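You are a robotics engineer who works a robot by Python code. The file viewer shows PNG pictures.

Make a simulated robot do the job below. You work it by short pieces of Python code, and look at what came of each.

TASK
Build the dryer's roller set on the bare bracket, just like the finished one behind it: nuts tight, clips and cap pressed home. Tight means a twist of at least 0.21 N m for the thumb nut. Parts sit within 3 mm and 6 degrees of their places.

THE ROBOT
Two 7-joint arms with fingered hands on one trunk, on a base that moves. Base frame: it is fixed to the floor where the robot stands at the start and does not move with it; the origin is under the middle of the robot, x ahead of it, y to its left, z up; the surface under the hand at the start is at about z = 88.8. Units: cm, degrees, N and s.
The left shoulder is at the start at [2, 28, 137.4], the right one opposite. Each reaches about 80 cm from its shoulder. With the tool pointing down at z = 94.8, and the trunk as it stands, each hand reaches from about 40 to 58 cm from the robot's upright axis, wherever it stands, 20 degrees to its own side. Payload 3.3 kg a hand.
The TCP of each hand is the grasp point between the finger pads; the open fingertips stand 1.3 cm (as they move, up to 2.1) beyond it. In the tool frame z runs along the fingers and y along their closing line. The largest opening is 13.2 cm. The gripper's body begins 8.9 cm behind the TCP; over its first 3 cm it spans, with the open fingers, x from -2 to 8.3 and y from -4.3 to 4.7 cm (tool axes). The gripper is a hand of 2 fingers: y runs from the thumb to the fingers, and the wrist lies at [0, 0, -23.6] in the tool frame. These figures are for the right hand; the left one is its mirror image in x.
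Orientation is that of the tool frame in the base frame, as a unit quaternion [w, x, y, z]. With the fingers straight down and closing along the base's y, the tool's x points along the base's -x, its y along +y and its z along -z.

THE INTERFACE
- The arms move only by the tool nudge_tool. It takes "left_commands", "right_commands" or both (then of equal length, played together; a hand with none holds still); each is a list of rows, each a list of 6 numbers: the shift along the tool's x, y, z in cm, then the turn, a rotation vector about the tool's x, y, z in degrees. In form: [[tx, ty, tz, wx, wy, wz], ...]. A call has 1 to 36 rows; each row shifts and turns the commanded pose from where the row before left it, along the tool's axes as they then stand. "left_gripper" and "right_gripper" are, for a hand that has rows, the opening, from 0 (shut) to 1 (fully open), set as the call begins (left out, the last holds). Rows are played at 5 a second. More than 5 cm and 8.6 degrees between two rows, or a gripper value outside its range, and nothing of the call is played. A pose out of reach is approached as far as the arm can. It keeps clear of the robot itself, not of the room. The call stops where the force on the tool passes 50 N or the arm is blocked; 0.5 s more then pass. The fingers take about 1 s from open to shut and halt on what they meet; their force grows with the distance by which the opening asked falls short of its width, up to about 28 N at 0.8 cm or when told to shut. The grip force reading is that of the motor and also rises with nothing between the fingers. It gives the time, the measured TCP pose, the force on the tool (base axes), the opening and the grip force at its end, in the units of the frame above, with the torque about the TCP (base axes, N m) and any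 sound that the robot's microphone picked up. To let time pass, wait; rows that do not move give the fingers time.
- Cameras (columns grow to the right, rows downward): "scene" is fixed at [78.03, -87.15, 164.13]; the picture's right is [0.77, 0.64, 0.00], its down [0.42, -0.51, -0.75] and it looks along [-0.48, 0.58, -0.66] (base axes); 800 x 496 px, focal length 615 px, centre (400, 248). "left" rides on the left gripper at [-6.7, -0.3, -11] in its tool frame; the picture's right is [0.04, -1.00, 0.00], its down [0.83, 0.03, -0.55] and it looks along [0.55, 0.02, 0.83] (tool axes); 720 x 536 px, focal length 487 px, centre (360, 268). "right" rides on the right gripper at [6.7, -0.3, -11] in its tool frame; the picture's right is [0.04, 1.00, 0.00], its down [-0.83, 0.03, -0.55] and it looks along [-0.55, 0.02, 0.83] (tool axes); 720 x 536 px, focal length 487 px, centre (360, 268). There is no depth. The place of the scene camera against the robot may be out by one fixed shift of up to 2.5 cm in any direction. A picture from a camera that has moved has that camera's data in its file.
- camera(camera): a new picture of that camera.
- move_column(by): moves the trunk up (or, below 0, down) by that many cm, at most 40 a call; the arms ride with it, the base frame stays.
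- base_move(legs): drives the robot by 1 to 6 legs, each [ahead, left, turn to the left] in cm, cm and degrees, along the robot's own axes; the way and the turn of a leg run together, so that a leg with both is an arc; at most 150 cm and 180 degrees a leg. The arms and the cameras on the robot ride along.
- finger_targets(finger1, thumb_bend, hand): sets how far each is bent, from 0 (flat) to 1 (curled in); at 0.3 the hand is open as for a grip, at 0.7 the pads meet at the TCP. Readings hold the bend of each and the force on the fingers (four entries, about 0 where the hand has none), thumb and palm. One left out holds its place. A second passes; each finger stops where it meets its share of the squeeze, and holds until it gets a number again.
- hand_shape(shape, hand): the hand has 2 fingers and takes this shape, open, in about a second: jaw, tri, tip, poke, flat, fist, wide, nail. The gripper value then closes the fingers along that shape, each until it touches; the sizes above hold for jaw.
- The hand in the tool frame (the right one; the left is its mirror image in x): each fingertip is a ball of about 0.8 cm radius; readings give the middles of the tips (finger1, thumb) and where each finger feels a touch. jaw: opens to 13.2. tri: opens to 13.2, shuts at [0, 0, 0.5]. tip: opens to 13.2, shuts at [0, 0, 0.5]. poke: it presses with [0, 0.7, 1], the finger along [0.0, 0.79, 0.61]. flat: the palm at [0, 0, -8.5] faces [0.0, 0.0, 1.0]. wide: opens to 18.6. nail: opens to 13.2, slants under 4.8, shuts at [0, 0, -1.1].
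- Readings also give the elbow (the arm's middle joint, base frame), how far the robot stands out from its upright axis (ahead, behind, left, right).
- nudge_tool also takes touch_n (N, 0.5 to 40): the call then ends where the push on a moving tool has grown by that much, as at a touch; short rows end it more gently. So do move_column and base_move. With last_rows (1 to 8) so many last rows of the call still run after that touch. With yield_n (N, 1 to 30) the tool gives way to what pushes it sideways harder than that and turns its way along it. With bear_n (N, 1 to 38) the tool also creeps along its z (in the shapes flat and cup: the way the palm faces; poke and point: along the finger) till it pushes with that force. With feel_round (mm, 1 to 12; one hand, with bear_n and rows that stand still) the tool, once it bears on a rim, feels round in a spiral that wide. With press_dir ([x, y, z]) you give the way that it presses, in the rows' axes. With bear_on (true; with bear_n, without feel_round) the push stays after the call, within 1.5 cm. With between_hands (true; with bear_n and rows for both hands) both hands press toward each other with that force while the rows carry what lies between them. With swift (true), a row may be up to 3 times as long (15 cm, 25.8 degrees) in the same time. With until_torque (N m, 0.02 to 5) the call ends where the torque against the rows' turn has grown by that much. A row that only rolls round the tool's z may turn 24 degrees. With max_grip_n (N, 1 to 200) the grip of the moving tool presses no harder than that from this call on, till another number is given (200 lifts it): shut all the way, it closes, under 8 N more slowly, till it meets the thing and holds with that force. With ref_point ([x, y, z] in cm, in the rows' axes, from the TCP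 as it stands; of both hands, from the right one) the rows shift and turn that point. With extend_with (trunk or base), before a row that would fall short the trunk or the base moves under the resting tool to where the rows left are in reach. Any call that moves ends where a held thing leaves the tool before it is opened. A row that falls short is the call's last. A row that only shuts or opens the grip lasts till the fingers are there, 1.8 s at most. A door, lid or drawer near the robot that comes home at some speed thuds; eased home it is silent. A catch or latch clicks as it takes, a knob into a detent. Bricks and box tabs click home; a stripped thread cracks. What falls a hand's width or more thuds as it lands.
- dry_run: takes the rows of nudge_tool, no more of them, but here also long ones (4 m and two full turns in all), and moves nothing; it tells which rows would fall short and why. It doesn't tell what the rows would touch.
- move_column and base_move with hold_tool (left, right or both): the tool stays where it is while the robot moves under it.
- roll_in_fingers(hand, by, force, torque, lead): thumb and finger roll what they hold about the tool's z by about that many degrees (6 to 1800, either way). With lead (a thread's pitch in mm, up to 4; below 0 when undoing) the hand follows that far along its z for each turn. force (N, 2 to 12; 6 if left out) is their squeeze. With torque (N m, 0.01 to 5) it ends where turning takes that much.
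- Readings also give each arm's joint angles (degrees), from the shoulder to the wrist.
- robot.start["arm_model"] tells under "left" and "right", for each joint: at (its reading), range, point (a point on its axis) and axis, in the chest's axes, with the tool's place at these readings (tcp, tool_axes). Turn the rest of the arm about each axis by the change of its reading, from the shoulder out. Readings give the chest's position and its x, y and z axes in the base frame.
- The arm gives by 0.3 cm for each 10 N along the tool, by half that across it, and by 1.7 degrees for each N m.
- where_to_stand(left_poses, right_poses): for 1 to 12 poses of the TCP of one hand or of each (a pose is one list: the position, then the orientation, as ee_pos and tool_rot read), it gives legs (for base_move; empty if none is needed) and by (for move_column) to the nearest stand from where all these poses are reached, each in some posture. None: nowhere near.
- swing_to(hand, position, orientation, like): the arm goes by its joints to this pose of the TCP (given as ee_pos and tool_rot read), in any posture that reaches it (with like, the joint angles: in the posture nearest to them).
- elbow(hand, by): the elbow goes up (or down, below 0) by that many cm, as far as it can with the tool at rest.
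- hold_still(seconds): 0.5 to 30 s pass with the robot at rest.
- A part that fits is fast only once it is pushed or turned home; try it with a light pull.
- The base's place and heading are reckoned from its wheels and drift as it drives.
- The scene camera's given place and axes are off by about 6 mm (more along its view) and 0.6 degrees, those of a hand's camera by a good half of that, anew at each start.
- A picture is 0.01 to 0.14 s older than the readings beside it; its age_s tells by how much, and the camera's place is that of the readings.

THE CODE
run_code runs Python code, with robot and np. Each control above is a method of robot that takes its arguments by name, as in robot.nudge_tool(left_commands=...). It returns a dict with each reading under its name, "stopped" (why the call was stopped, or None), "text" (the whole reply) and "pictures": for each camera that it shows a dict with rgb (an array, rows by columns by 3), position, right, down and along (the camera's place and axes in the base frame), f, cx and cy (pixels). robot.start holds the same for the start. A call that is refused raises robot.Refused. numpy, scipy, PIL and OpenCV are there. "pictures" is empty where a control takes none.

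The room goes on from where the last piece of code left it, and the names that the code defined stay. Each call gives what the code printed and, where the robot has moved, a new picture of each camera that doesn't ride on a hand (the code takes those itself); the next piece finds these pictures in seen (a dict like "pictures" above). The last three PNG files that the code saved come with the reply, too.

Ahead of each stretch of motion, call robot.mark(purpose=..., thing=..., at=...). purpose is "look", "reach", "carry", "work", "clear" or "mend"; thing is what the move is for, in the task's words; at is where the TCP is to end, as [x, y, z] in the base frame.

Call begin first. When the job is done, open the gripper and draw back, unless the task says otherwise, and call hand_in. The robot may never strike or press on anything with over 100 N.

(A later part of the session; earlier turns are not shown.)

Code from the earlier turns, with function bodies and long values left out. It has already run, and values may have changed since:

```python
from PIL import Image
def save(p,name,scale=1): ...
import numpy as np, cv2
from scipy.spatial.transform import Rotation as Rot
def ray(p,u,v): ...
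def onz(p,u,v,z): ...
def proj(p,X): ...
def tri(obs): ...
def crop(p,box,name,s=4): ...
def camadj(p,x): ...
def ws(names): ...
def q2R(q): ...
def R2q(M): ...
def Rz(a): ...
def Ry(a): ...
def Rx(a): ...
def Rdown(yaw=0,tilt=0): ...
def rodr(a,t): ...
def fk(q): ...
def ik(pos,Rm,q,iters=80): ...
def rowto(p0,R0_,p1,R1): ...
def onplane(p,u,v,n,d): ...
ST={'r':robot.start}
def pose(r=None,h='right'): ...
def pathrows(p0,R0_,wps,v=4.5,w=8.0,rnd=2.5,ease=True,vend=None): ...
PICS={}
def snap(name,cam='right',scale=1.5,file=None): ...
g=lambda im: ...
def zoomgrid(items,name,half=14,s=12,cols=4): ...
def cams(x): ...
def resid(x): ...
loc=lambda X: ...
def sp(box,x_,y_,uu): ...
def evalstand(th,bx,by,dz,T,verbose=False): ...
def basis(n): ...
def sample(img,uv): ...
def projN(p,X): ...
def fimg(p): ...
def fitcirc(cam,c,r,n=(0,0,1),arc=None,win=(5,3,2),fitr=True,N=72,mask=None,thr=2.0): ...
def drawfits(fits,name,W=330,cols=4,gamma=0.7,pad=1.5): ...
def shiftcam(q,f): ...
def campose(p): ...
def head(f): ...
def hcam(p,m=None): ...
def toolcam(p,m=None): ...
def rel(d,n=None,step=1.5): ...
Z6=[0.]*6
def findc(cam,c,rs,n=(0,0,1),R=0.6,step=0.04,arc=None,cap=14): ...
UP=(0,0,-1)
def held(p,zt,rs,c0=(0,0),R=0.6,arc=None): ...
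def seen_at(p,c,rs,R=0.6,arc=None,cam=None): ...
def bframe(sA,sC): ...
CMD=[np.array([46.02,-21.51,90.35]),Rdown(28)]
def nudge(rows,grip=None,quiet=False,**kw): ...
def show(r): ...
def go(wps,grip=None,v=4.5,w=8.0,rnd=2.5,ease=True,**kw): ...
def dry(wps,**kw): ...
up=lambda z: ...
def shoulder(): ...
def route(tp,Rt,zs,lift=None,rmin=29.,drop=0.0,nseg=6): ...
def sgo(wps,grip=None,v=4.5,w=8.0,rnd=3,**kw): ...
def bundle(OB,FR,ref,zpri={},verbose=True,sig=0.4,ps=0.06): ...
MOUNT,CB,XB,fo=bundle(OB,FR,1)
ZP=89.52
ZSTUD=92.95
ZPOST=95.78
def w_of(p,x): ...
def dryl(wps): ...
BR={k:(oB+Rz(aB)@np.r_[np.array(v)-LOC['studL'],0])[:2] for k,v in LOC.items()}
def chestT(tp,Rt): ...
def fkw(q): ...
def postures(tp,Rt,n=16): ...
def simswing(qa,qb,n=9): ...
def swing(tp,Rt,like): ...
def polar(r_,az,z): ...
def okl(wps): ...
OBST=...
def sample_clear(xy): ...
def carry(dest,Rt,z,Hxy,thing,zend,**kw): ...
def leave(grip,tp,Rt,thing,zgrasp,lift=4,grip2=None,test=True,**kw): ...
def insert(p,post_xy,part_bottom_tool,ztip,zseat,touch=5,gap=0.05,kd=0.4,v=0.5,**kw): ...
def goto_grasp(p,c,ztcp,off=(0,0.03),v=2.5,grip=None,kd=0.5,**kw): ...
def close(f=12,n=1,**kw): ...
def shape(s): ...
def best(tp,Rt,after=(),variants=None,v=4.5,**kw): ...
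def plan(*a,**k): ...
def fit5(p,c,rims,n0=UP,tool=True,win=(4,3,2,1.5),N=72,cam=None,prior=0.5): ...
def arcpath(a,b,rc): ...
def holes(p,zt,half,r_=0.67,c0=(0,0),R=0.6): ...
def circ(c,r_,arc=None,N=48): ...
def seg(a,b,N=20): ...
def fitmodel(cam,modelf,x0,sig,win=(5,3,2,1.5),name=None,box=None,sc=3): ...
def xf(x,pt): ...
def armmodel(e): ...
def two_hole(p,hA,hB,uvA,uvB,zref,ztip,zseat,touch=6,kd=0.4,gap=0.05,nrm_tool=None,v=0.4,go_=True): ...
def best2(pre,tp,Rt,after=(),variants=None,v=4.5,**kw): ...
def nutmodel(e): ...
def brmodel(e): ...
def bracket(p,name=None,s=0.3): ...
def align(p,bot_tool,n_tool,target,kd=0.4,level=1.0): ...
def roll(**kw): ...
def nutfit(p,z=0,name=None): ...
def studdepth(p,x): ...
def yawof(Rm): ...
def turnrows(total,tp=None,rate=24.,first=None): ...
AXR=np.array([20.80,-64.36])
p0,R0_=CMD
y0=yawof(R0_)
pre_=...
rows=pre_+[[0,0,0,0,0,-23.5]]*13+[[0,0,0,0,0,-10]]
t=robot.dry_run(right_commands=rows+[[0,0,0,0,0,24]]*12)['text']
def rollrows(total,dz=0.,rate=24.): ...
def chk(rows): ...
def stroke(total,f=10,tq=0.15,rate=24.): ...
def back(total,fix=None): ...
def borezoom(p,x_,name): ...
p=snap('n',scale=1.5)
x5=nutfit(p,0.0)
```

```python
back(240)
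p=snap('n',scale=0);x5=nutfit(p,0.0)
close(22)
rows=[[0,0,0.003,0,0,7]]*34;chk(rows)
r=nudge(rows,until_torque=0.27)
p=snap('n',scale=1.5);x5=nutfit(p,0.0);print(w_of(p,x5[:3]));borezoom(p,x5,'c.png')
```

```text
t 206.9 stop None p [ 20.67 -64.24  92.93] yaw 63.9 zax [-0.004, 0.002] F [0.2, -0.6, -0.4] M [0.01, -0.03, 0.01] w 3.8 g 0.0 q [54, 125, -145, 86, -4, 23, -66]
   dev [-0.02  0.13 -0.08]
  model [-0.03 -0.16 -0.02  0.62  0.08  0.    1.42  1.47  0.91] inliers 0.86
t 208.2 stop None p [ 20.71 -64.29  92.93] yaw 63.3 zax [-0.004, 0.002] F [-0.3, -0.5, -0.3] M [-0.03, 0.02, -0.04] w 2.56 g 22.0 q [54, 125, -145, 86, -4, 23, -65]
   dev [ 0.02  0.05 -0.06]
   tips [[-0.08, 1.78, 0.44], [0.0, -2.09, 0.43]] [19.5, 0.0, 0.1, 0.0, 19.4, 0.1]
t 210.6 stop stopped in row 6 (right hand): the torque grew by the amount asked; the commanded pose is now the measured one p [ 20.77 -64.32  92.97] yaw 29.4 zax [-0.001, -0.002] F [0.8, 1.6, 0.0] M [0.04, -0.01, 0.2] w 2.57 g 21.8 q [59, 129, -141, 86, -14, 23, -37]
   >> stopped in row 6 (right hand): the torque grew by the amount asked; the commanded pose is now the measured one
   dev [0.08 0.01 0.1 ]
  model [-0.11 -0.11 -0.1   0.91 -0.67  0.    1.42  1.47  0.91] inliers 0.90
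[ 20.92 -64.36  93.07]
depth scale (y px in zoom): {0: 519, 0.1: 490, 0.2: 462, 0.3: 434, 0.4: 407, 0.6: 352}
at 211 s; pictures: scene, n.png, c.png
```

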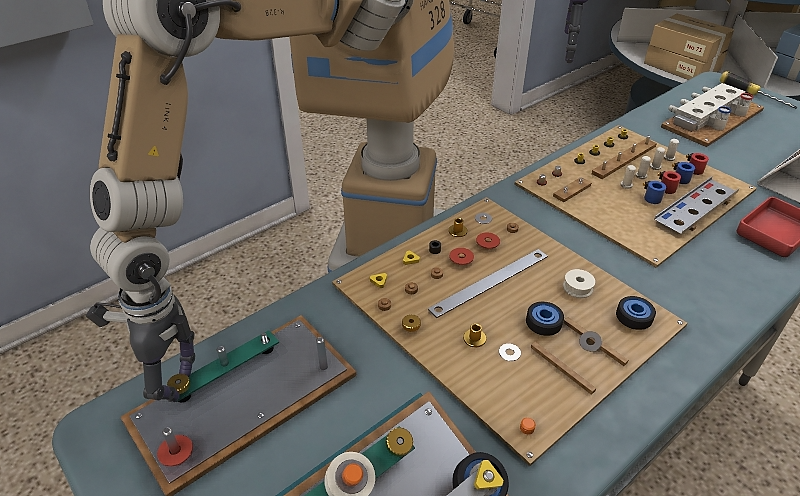

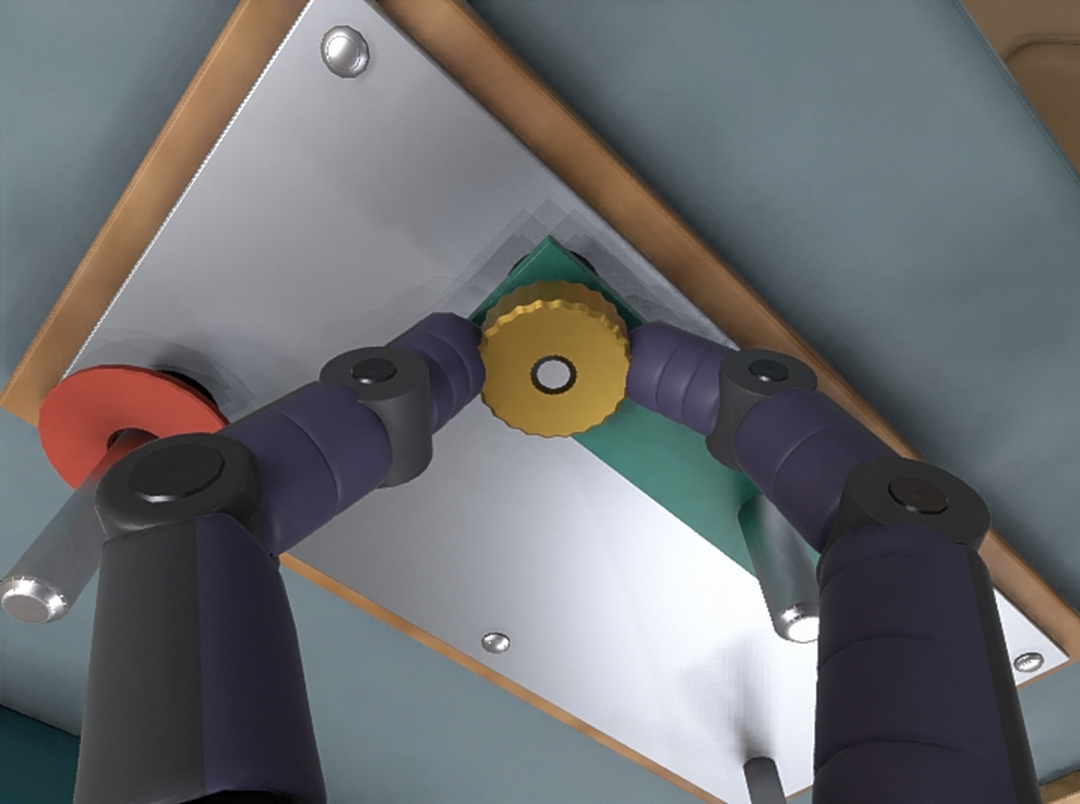

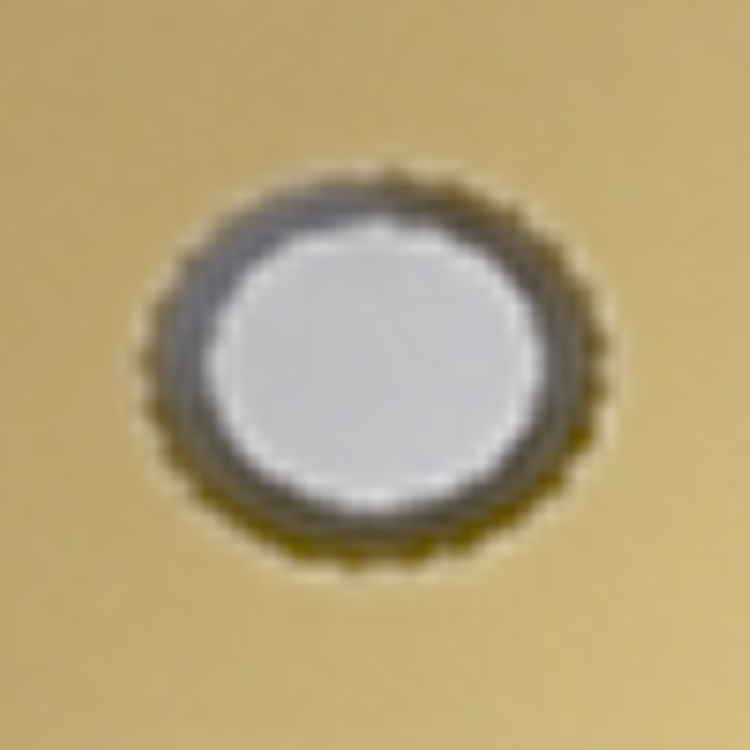

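```python
y0=yawof(pose()[1]);PICS['nA']=PICS['n']
r=nudge([[0,0,0.0,0,0,2.0]]*16,until_torque=0.15);print('turned',y0-yawof(pose()[1]))
p=snap('n',scale=0)
out=Image.new('RGB',(1400,700))
for i,k in enumerate(('nA','n')): out.paste(Image.fromarray(PICS[k]['rgb']).crop((300,170,440,310)).resize((700,700),Image.BICUBIC),(700*i,0))
out.save('a.png')
```

```text
t 213.3 stop stopped in row 6 (right hand): the torque grew by the amount asked; the commanded pose is now the measured one p [ 20.77 -64.33  92.96] yaw 19.5 zax [-0.004, 0.001] F [-0.3, 1.7, 2.5] M [-0.03, 0.02, 0.27] w 2.57 g 22.0 q [61, 130, -140, 86, -17, 22, -29]
   >> stopped in row 6 (right hand): the torque grew by the amount asked; the commanded pose is now the measured one
   dev [ 0.   -0.01 -0.01]
turned 9.98306391198706
at 213 s; pictures: scene, a.png
```

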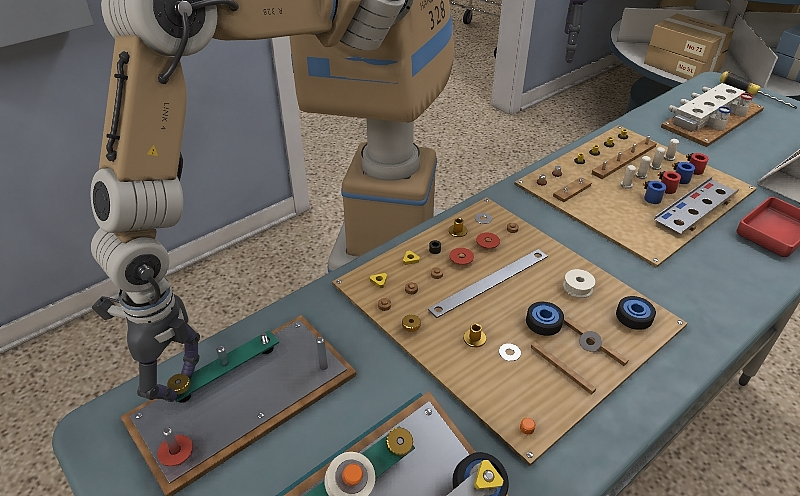

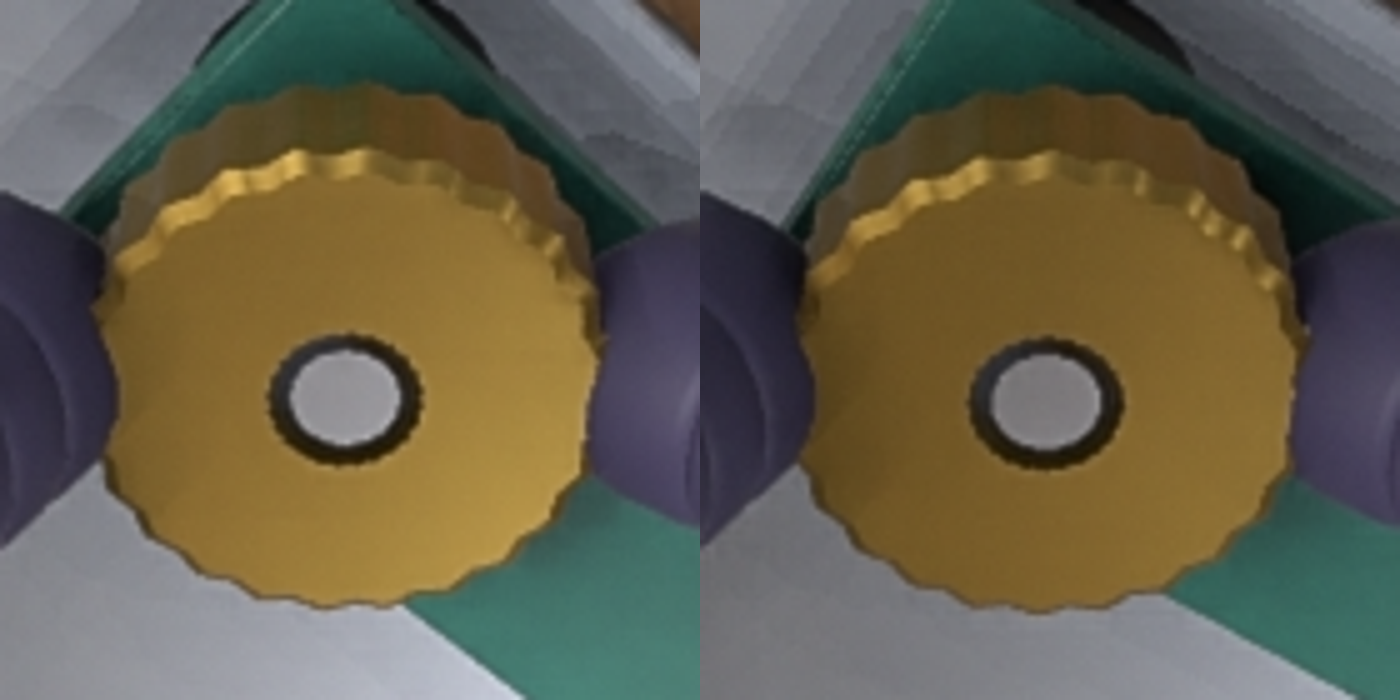

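```python
c=XB['nutA'];OBST['studR']=[*BR['studR'],1.5,93.1]
for yw in(30,60,90):
    for hz in(94,93):
        tp=np.r_[c[:2],hz]
        try:
            rows=best(tp,Rdown(yw),after=[(np.r_[tp[:2],90.3],None),(np.r_[tp[:2],92.5],None),([42,-40,96],None),([34,-48,98.5],None),(np.r_[BR['studL'],97],Rdown(100)),(np.r_[BR['studL'],93.3],None),(np.r_[BR['studL'],93.3],Rdown(-30)),(np.r_[BR['studL'],93.3],Rdown(-160))],lift=4,variants=((29,95),(27,94),(25,94),(31,94)))
            print(yw,hz,'OK',[w_[0].round(1).tolist() for w_ in ST['W']])
        except RuntimeError as e: print(yw,hz,e)
```

```text
route r 29 zlo 95 rows 12 zmax 98.5
30 94 OK [[20.8, -64.3, 97.3], [23.8, -61.0, 97.6], [26.8, -57.7, 97.6], [29.8, -54.4, 98.1], [32.8, -51.1, 98.5], [35.8, -47.7, 98.5], [38.8, -44.4, 98.1], [41.5, -40.9, 96.6], [40.4, -36.7, 95.0], [37.7, -33.1, 94.0]]
route r 29 zlo 95 rows 12 zmax 98.5
30 93 OK [[20.8, -64.3, 97.3], [23.8, -61.0, 97.6], [26.8, -57.7, 97.6], [29.8, -54.4, 98.1], [32.8, -51.1, 98.5], [35.8, -47.7, 98.5], [38.8, -44.4, 98.1], [41.5, -40.9, 96.6], [40.4, -36.7, 95.0], [37.7, -33.1, 93.0]]
route r 29 zlo 95 rows 12 zmax 98.5
60 94 OK [[20.8, -64.3, 97.3], [23.8, -61.0, 97.6], [26.8, -57.7, 97.6], [29.8, -54.4, 98.1], [32.8, -51.1, 98.5], [35.8, -47.7, 98.5], [38.8, -44.4, 98.1], [41.5, -40.9, 96.6], [40.4, -36.7, 95.0], [37.7, -33.1, 94.0]]
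route r 29 zlo 95 rows 12 zmax 98.5
60 93 OK [[20.8, -64.3, 97.3], [23.8, -61.0, 97.6], [26.8, -57.7, 97.6], [29.8, -54.4, 98.1], [32.8, -51.1, 98.5], [35.8, -47.7, 98.5], [38.8, -44.4, 98.1], [41.5, -40.9, 96.6], [40.4, -36.7, 95.0], [37.7, -33.1, 93.0]]
route r 29 zlo 95 rows 12 zmax 98.5
90 94 OK [[20.8, -64.3, 97.3], [23.8, -61.0, 97.6], [26.8, -57.7, 97.6], [29.8, -54.4, 98.1], [32.8, -51.1, 98.5], [35.8, -47.7, 98.5], [38.8, -44.4, 98.1], [41.5, -40.9, 96.6], [40.4, -36.7, 95.0], [37.7, -33.1, 94.0]]
route r 29 zlo 95 rows 12 zmax 98.5
90 93 OK [[20.8, -64.3, 97.3], [23.8, -61.0, 97.6], [26.8, -57.7, 97.6], [29.8, -54.4, 98.1], [32.8, -51.1, 98.5], [35.8, -47.7, 98.5], [38.8, -44.4, 98.1], [41.5, -40.9, 96.6], [40.4, -36.7, 95.0], [37.7, -33.1, 93.0]]
at 213 s; pictures: scene
```

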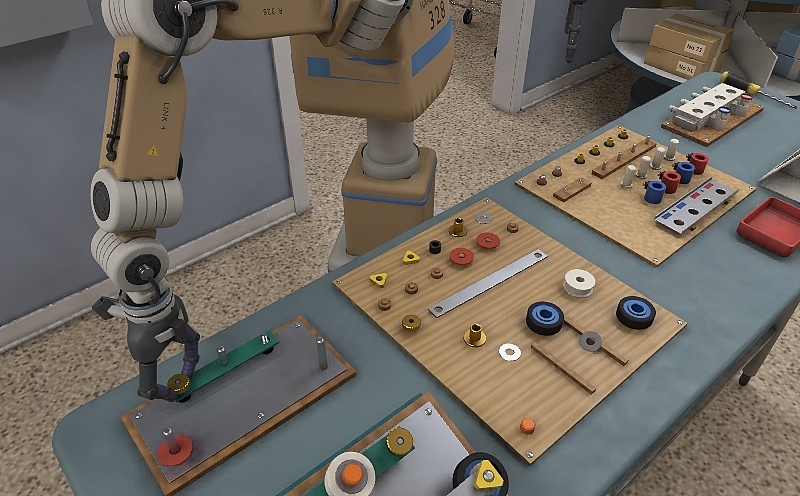

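```python
tp=np.r_[c[:2],93.2]
rows=best(tp,Rdown(60),after=[(np.r_[tp[:2],90.3],None),(np.r_[tp[:2],92.5],None),([42,-40,96],None),([34,-48,98.5],None),(np.r_[BR['studL'],97],Rdown(100))],lift=4,variants=((29,95),(27,94)))
robot.mark(purpose='clear',thing='thumb nut',at=[20.8,-64.3,97.3]);nudge([Z6],0.33,quiet=True)
robot.mark(purpose='reach',thing='thumb nut',at=[float(c[0]),float(c[1]),90.3]);nudge(rows)
p=snap('nutAh');Fs=seen_at(p,np.r_[c[:2],90.3],[0.41,(1.42,0,(60,100))]);print([(F['c'],F['r']) for F in Fs])
goto_grasp(p,Fs[0]['c'],90.27,off=(0,0.0))
p=snap('g0',scale=0);x0_=nutfit(p,pose()[0][2]-90.3,'b.png')
```

```text
route r 29 zlo 95 rows 12 zmax 98.5
t 217.5 stop None p [ 37.69 -33.34  93.4 ] yaw 59.5 zax [-0.001, -0.003] F [0.0, 0.3, -0.2] M [-0.02, 0.0, -0.01] w 4.18 g 0.0 q [26, 103, -68, 138, -51, -20, -1]
   dev [-0.06 -0.17  0.23]
[(array([ 37.6 , -33.03,  90.3 ]), np.float64(0.41255926162654405)), (array([ 37.6 , -33.03,  90.3 ]), np.float64(1.3776614920627488))]
grasp correction [-0.12  0.24 -2.96]
t 218.3 stop None p [ 37.71 -33.05  90.32] yaw 59.5 zax [-0.002, -0.001] F [0.1, -0.2, -0.2] M [-0.03, 0.0, 0.01] w 4.18 g 0.1 q [23, 98, -71, 133, -47, -24, -4]
   dev [ 0.09 -0.09  0.05]
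  model [-0.01  0.09  0.15  0.23 -0.45 -0.    1.42  1.47  0.91] inliers 0.86
at 218 s; pictures: scene, nutAh.png, b.png
```

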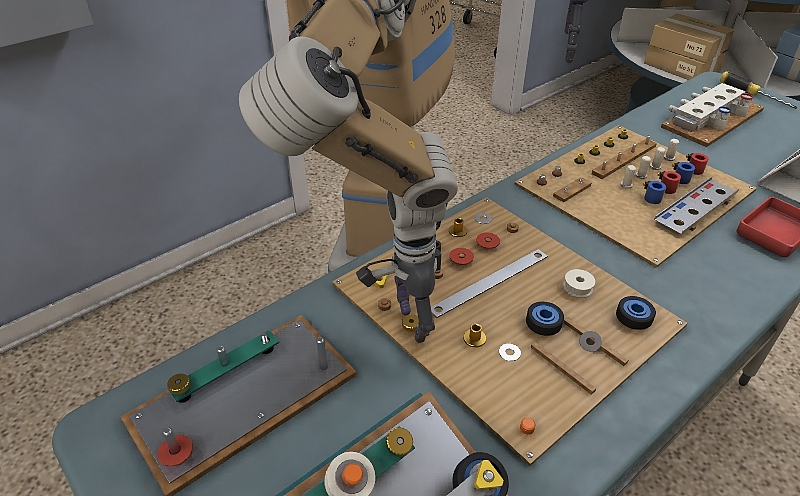

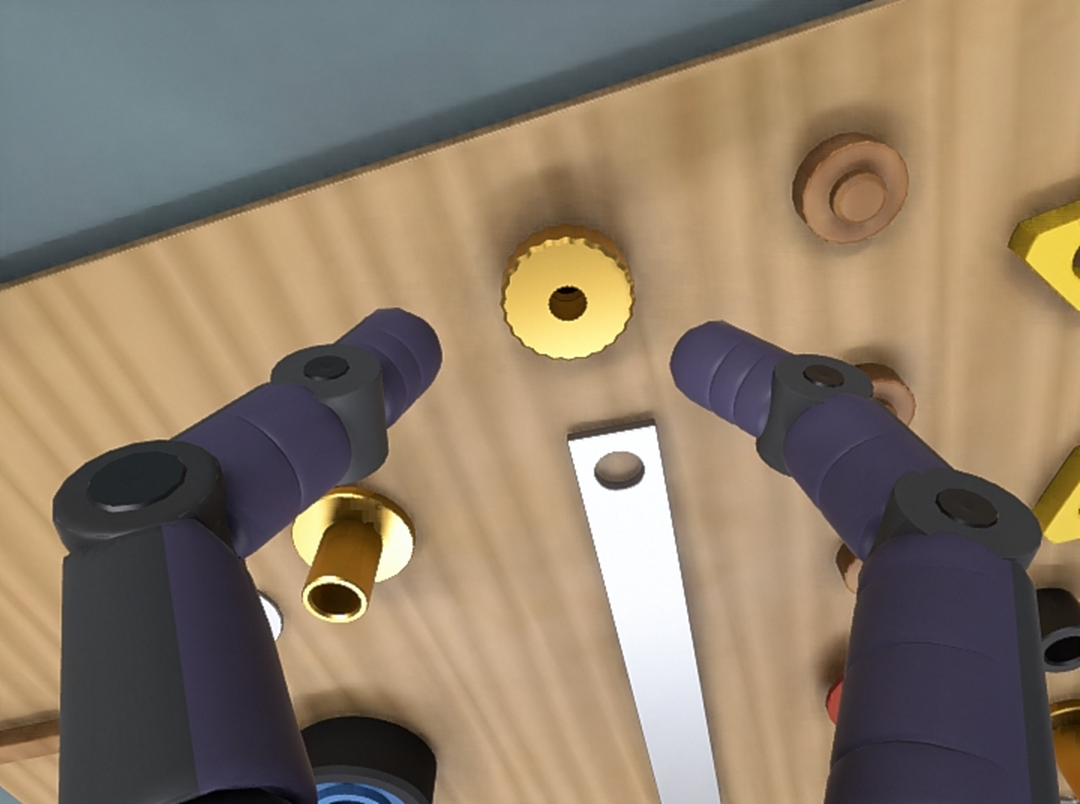

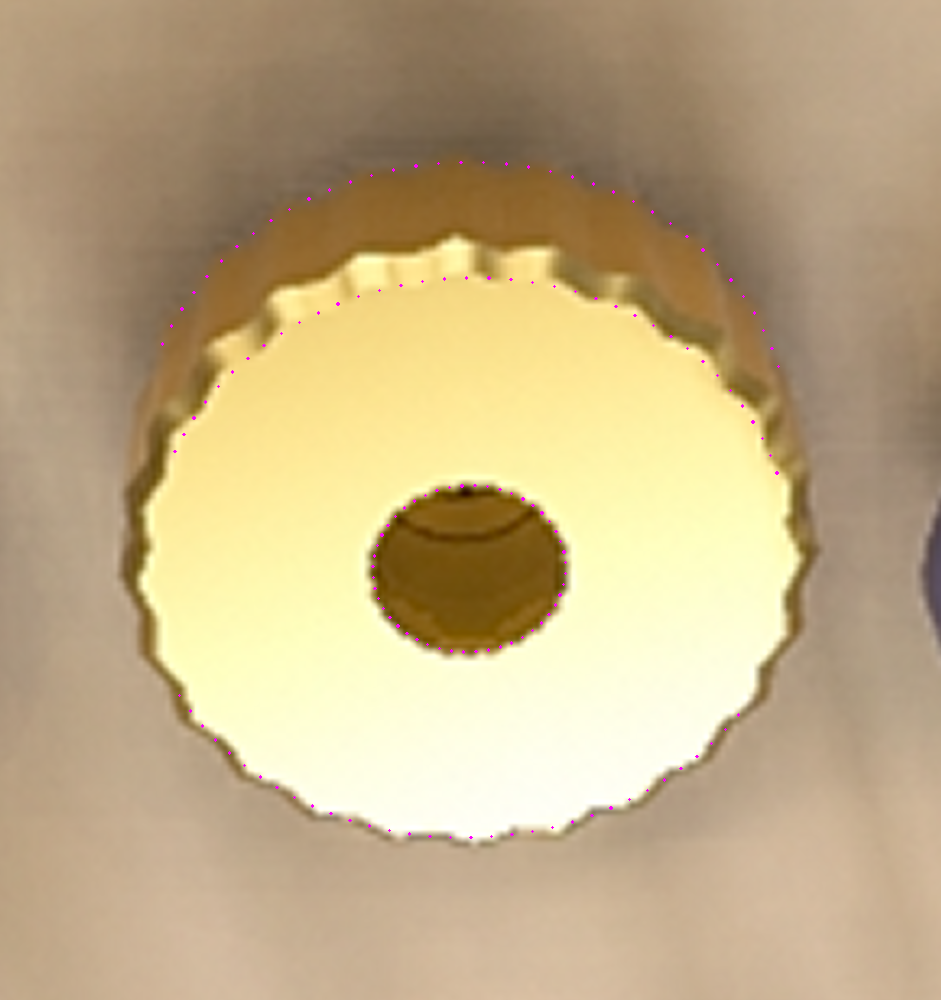

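```python
close(10)
p=snap('g',scale=0);xg=nutfit(p,0.1)
carry(BR['studL'],Rdown(100),95.5,xf(xg,[0,0,1.5]),'thumb nut',93.4,hb=1.6,lift=2.2,skip=('studL',),variants=((29,95),(27,95),(27,94),(31,95),(25,94)))
print([w_[0].round(1).tolist() for w_ in ST['W']])
p=snap('nutL1');B=bracket(p,'a.png')
x2=fitmodel(toolcam(p),nutmodel,xg,[1,1,.3,15,15,.01,.001,.001,.001],name='b.png');print(w_of(p,xf(x2,[0,0,1.5])),B['studL'])
```

```text
t 219.6 stop None p [ 37.71 -33.06  90.34] yaw 59.5 zax [-0.002, -0.001] F [-0.2, 0.6, -0.2] M [-0.02, -0.03, -0.02] w 2.4 g 9.9 q [23, 98, -71, 133, -47, -24, -4]
   dev [ 0.07 -0.07  0.06]
   tips [[-0.05, 2.01, 0.45], [-0.04, -1.97, 0.39]] [9.5, 0.1, 0.1, 0.0, 9.6, 0.0]
  model [ 0.    0.01  0.11  0.2  -2.11  0.    1.42  1.47  0.91] inliers 0.86
route r 29 zlo 95 rows 10 zmax 98.7
t 222.1 stop None p [ 23.66 -51.18  95.22] yaw 100.0 zax [-0.003, -0.0] F [0.7, -0.2, 0.4] M [0.0, -0.02, 0.02] w 2.4 g 9.9 q [41, 136, -123, 124, -16, 0, -96]
   dev [ 0.13 -0.03 -0.28]
[[37.7, -33.0, 94.4], [39.3, -37.4, 96.0], [39.0, -42.1, 97.7], [36.5, -46.0, 98.7], [32.5, -48.4, 98.7], [28.1, -50.2, 98.7], [23.5, -51.1, 97.3], [23.5, -51.1, 95.5]]
  model [ 21.93 -57.43  89.56  -0.01  -0.   -11.28  -1.93  10.99  13.9   -0.96  12.98   9.93] inliers 0.29
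  model [ 0.05 -0.    0.05  1.17 -3.71  0.    1.42  1.47  0.91] inliers 0.86
[ 23.68 -51.13  93.67] [ 23.26 -50.78  89.56]
at 222 s; pictures: scene, nutL1.png, a.png, b.png
```

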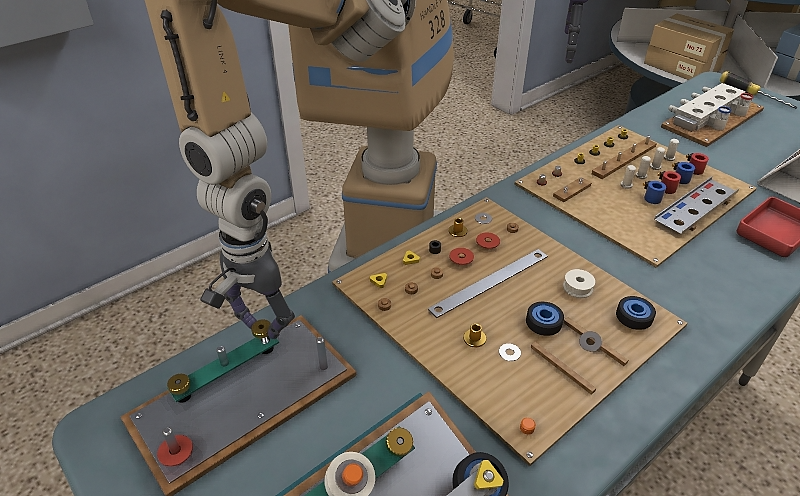

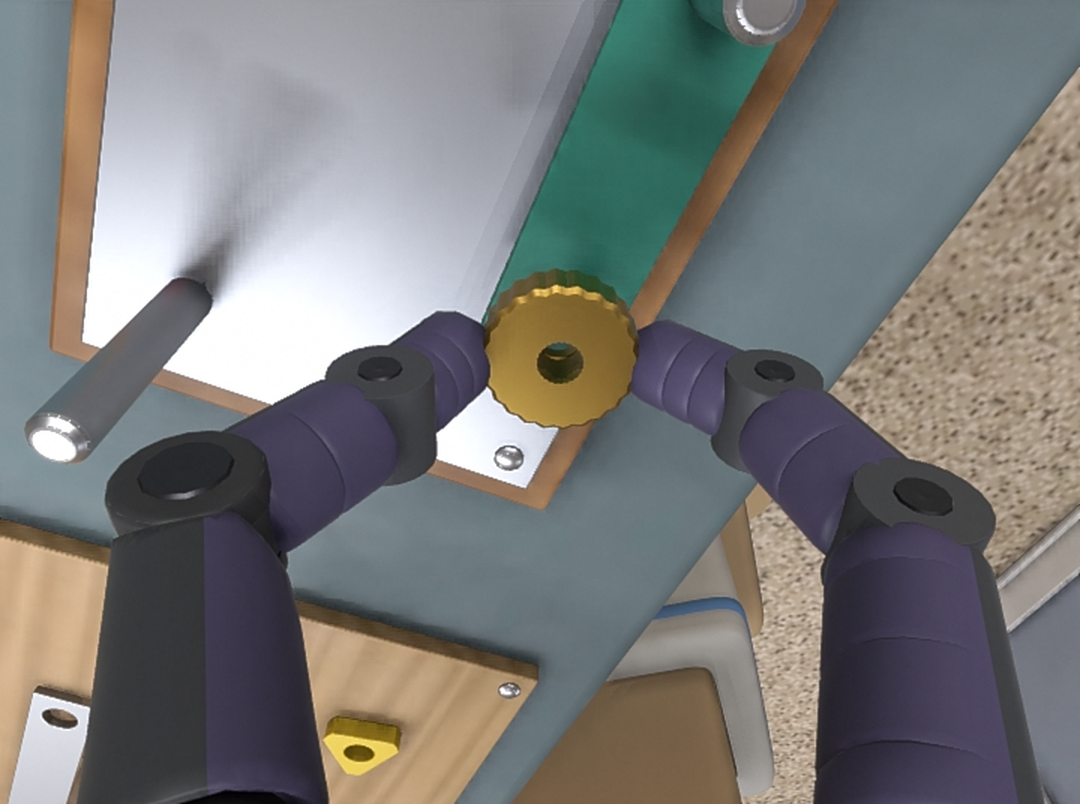

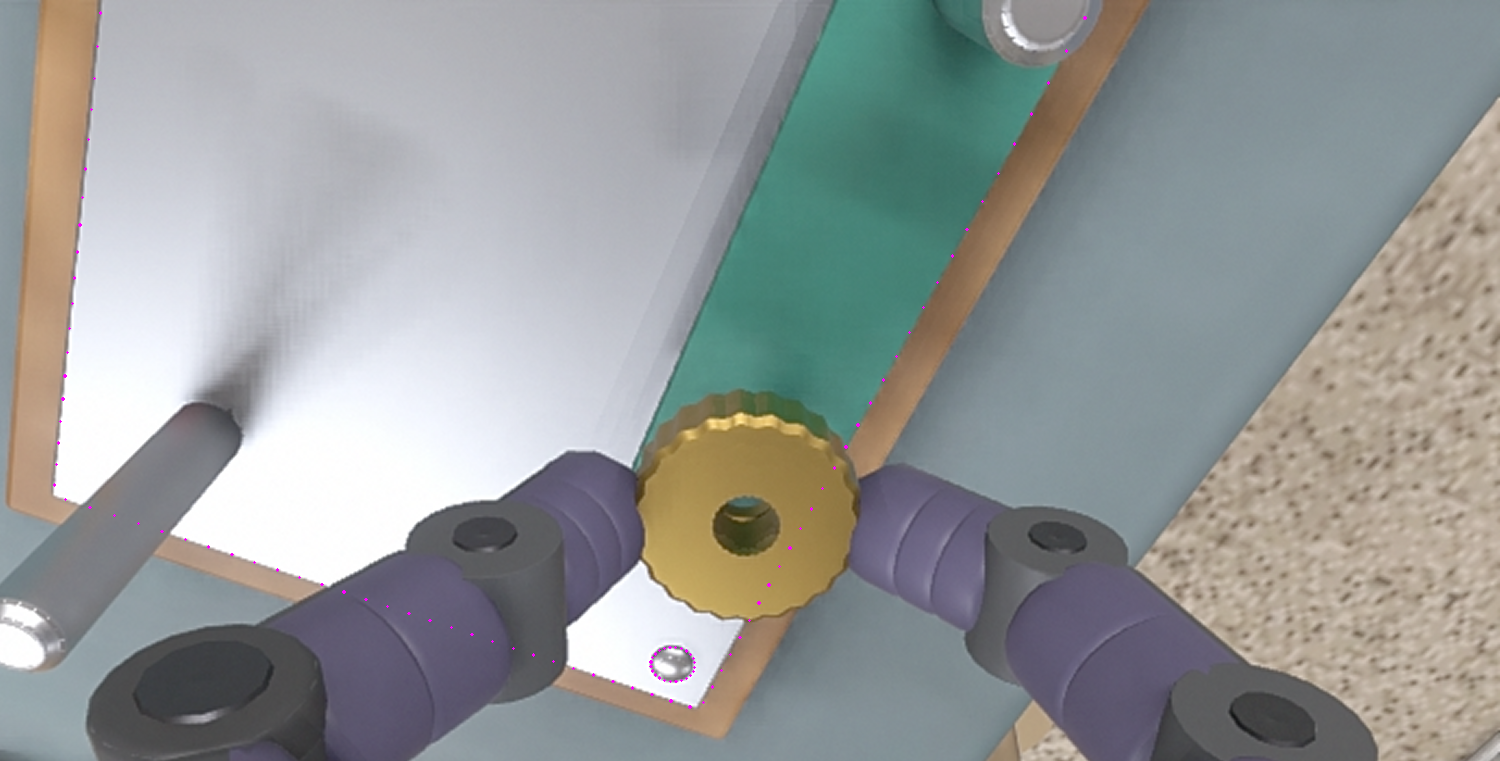

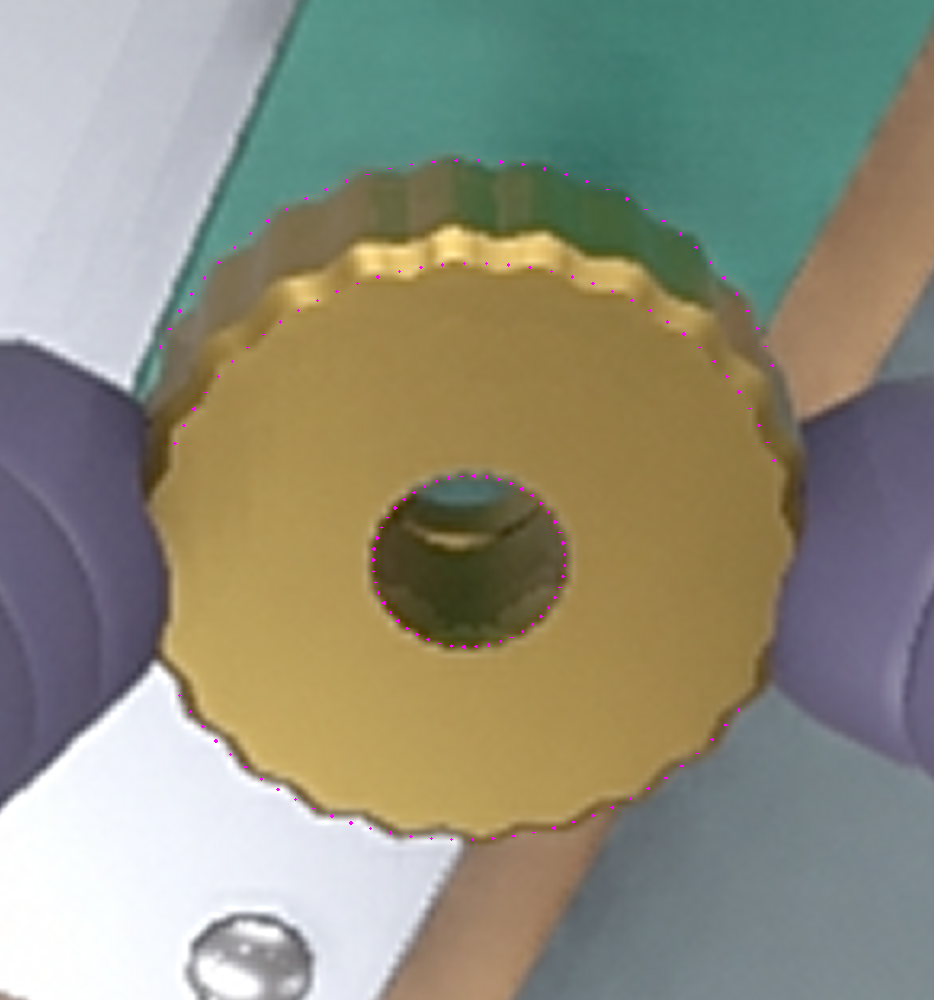

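```python
cam=hcam(p);pl=B['postL']
Ft=fitcirc(cam,pl+[0,0,ZPOST-ZP-0.3],0.6,arc=(60,100),fitr=False);Fb=fitcirc(cam,pl,0.6,arc=(230,70),fitr=False);print(pl,Ft['c'],Fb['c'])
Fq=fitcirc(cam,B['pin']+[0,0,5.1],0.6,arc=(100,70),fitr=False,win=(8,4,2));print(B['pin'],Fq['c'])
drawfits([('t',Ft),('b',Fb),('pin',Fq)],'a.png',W=450,pad=1.8)
print(ST['r']['robot x, y, heading'],campose(p)[0],p['tcp'][0])
```

```text
[ 32.63 -47.84  89.56] [ 32.66 -47.79  95.52] [ 32.58 -47.85  89.56]
[ 21.93 -57.43  89.56] [ 22.08 -57.49  94.66]
[4.59, 1.08, 27.9] [ 23.59 -51.31  95.23] [ 23.66 -51.18  95.22]
at 222 s; pictures: a.png
```

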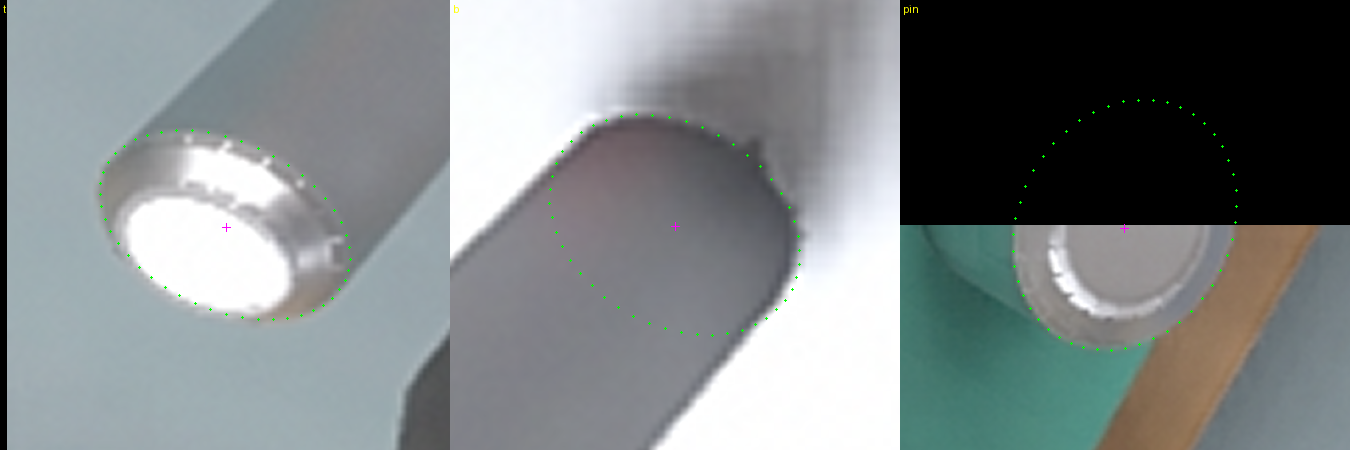

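```python
a,Rn=align(p,xf(x2,[0,0,1.5]),xf(x2,UP)-x2[:3],B['studL']+[0.03,0,ZSTUD-ZP+0.35],level=0.8)
go([(a,Rn)],v=1.2,w=2.5)
BR0=[21.95,-57.5,ZP,0,0,-11.15]
p=snap('nutL2',scale=0);B=bracket(p)
x2=fitmodel(toolcam(p),nutmodel,x2,[1,1,.3,15,15,.01,.001,.001,.001]);b=w_of(p,xf(x2,[0,0,1.5]));print(b,B['studL'])
d=np.r_[(B['studL']-b)[:2]+[0.03,0],0];assert np.linalg.norm(d)<0.35
a=CMD[0]+d
r=nudge(pathrows(CMD[0],CMD[1],[(a-[0,0,0.12],None),(a-[0,0,1.6],None)],v=0.16,rnd=0.05,ease=False),touch_n=3)
p=snap('nutL3');B=bracket(p)
x3=fitmodel(toolcam(p),nutmodel,x2,[1,1,.3,15,15,.01,.001,.001,.001],name='b.png');print(w_of(p,xf(x3,[0,0,1.5])),B['studL'],p['Rt']@(xf(x3,UP)-x3[:3]))
```

```text
align shift [-0.39  0.43 -0.33] turn [-3.06  0.23  0.  ]
t 223.0 stop None p [ 23.26 -50.77  94.9 ] yaw 100.0 zax [-0.008, -0.05] F [-0.2, 0.2, -1.2] M [-0.01, 0.01, 0.0] w 2.4 g 10.1 q [42, 136, -123, 127, -16, -6, -95]
   dev [ 0.04 -0.04 -0.11]
  model [ 21.97 -57.48  89.45   0.01   0.   -11.12  -1.93  10.99  13.9   -0.96  12.98   9.93] inliers 0.32
  model [ 0.05 -0.    0.05  1.07 -3.28  0.    1.42  1.47  0.91] inliers 0.78
[ 23.27 -50.81  93.35] [ 23.28 -50.83  89.45]
t 225.7 stop stopped in row 11 (right hand): the force on the tool changed by as much as was asked; the commanded pose now lies on the row's line, as far along as the tool got p [ 23.3  -50.79  93.59] yaw 100.0 zax [-0.005, -0.053] F [1.8, -2.6, -0.5] M [-0.01, -0.04, -0.03] w 2.41 g 9.8 q [44, 134, -126, 126, -14, -7, -96]
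   >> stopped in row 11 (right hand): the force on the tool changed by as much as was asked; the commanded pose now lies on the row's line, as far along as the tool got
   dev [ 0.04 -0.03  0.21]
  model [ 21.94 -57.43  89.52  -0.01  -0.01 -11.25  -1.93  10.99  13.9   -0.96  12.98   9.93] inliers 0.29
  model [ 0.12 -0.03  0.02  1.96 -3.68  0.    1.42  1.47  0.91] inliers 0.82
[ 23.37 -50.87  92.07] [ 23.26 -50.78  89.52] [-0.02 -0.02  1.  ]
at 226 s; pictures: scene, nutL3.png, b.png
```

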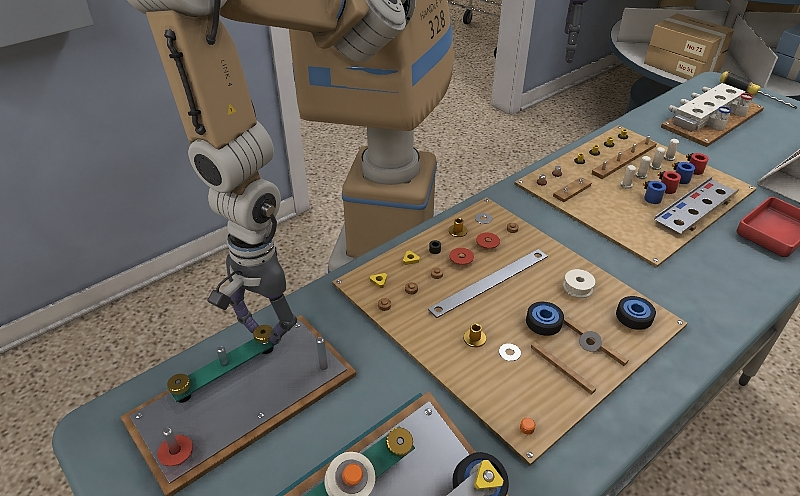

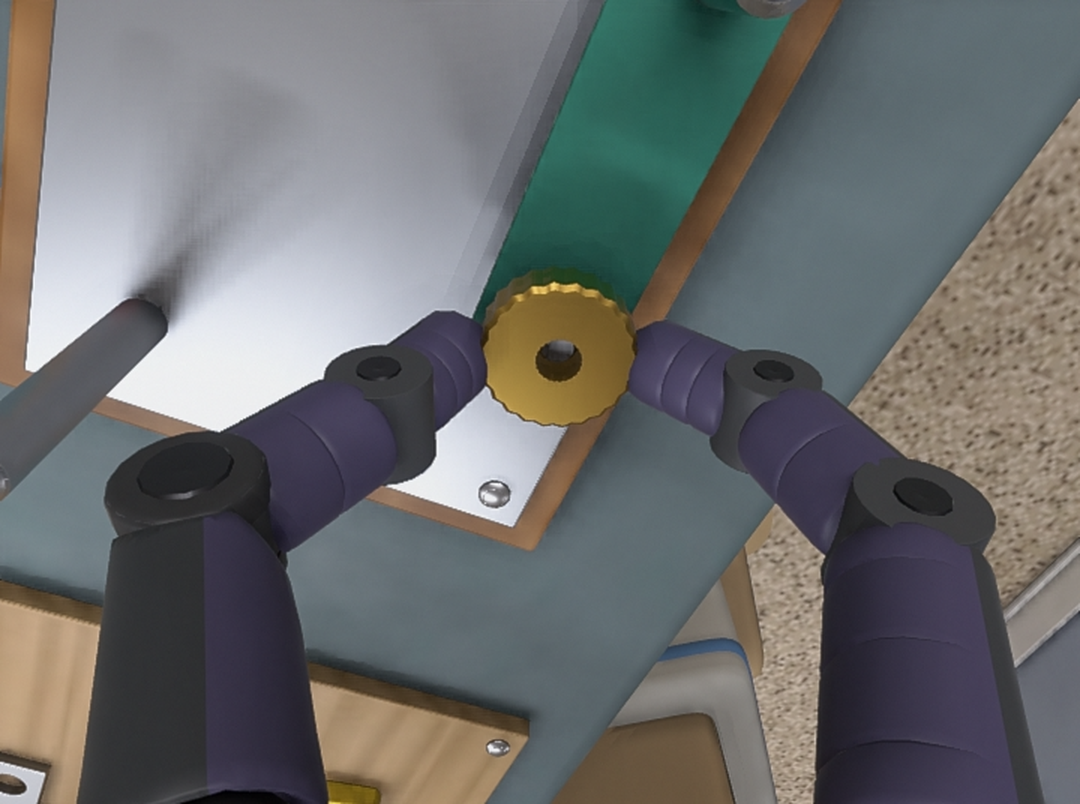

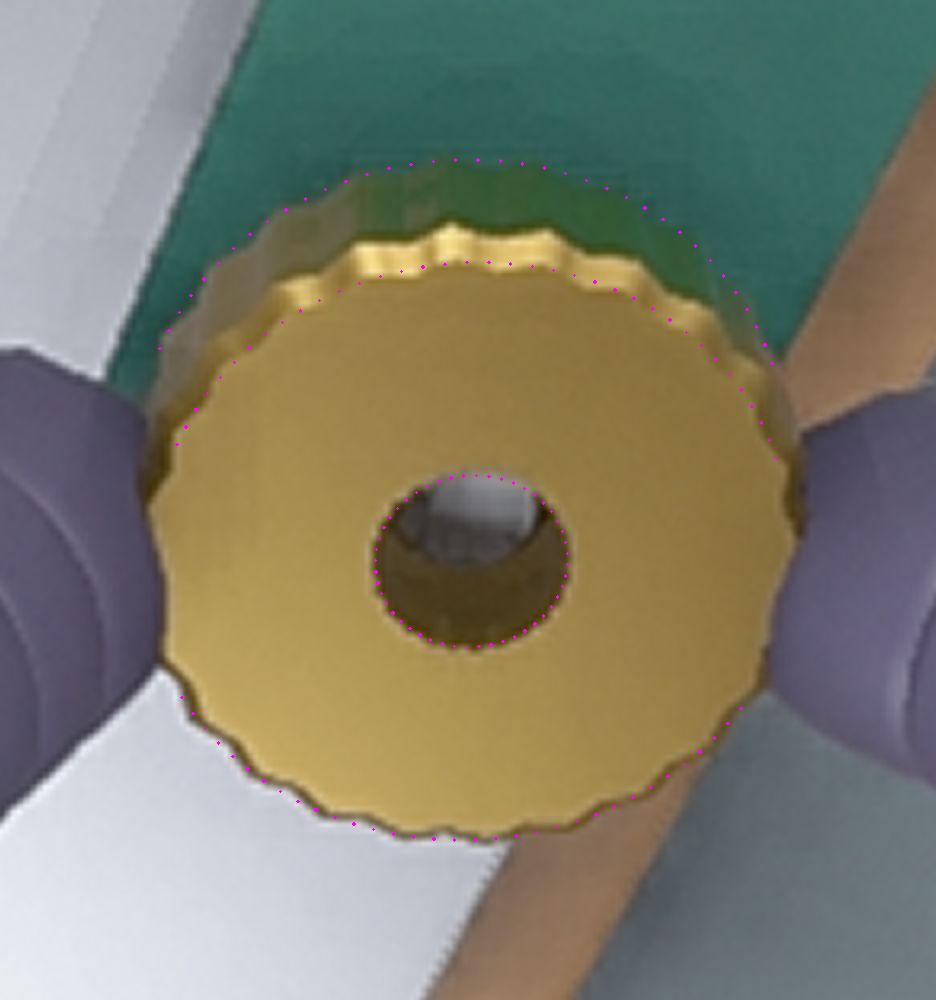

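```python
robot.mark(purpose='work',thing='thumb nut',at=[23.3,-50.8,93.0])
t=p['tcp'][0];top=w_of(p,x3[:3]);a=CMD[0]+np.r_[top[:2]-t[:2],-0.03]
rows=[[float(v) for v in rowto(CMD[0],CMD[1],a,Rdown(96))]]+rollrows(276,0.1);chk(rows+rollrows(-295)[::1][:20])
r=nudge(rows,until_torque=0.2)
log=[]
for i in range(4):
    if r['stopped']: break
    p=snap('n',scale=0);x5=nutfit(p,0.0)
    back(295)
    p=snap('n',scale=0);x5=nutfit(p,0.0)
    if np.linalg.norm(x5[:2])>0.3: print('off centre');break
    r=stroke(295,f=12,tq=0.2)
p=snap('n',scale=1.5);x5=nutfit(p,0.0);print(w_of(p,x5[:3]));borezoom(p,x5,'c.png')
```

```text
Traceback (most recent call last):
  File "code80", line 3, in <module>
    rows=[[float(v) for v in rowto(CMD[0],CMD[1],a,Rdown(96))]]+rollrows(276,0.1);chk(rows+rollrows(-295)[::1][:20])
                                                                                  ~~~^^^^^^^^^^^^^^^^^^^^^^^^^^^^^^^
  File "code71", line 6, in chk
    if not t.startswith('every'): raise RuntimeError(t)
                                  ^^^^^^^^^^^^^^^^^^^^^
RuntimeError: right hand would fall short: row 14 (row 14: joint 2, 7 at its end (1 is at the shoulder); short by 0.1 cm and 3.0 degrees; another posture of the arm reaches the last pose; with extend_with the robot looks for a place from which the rows are in reach)
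at 226 s; pictures: scene
```

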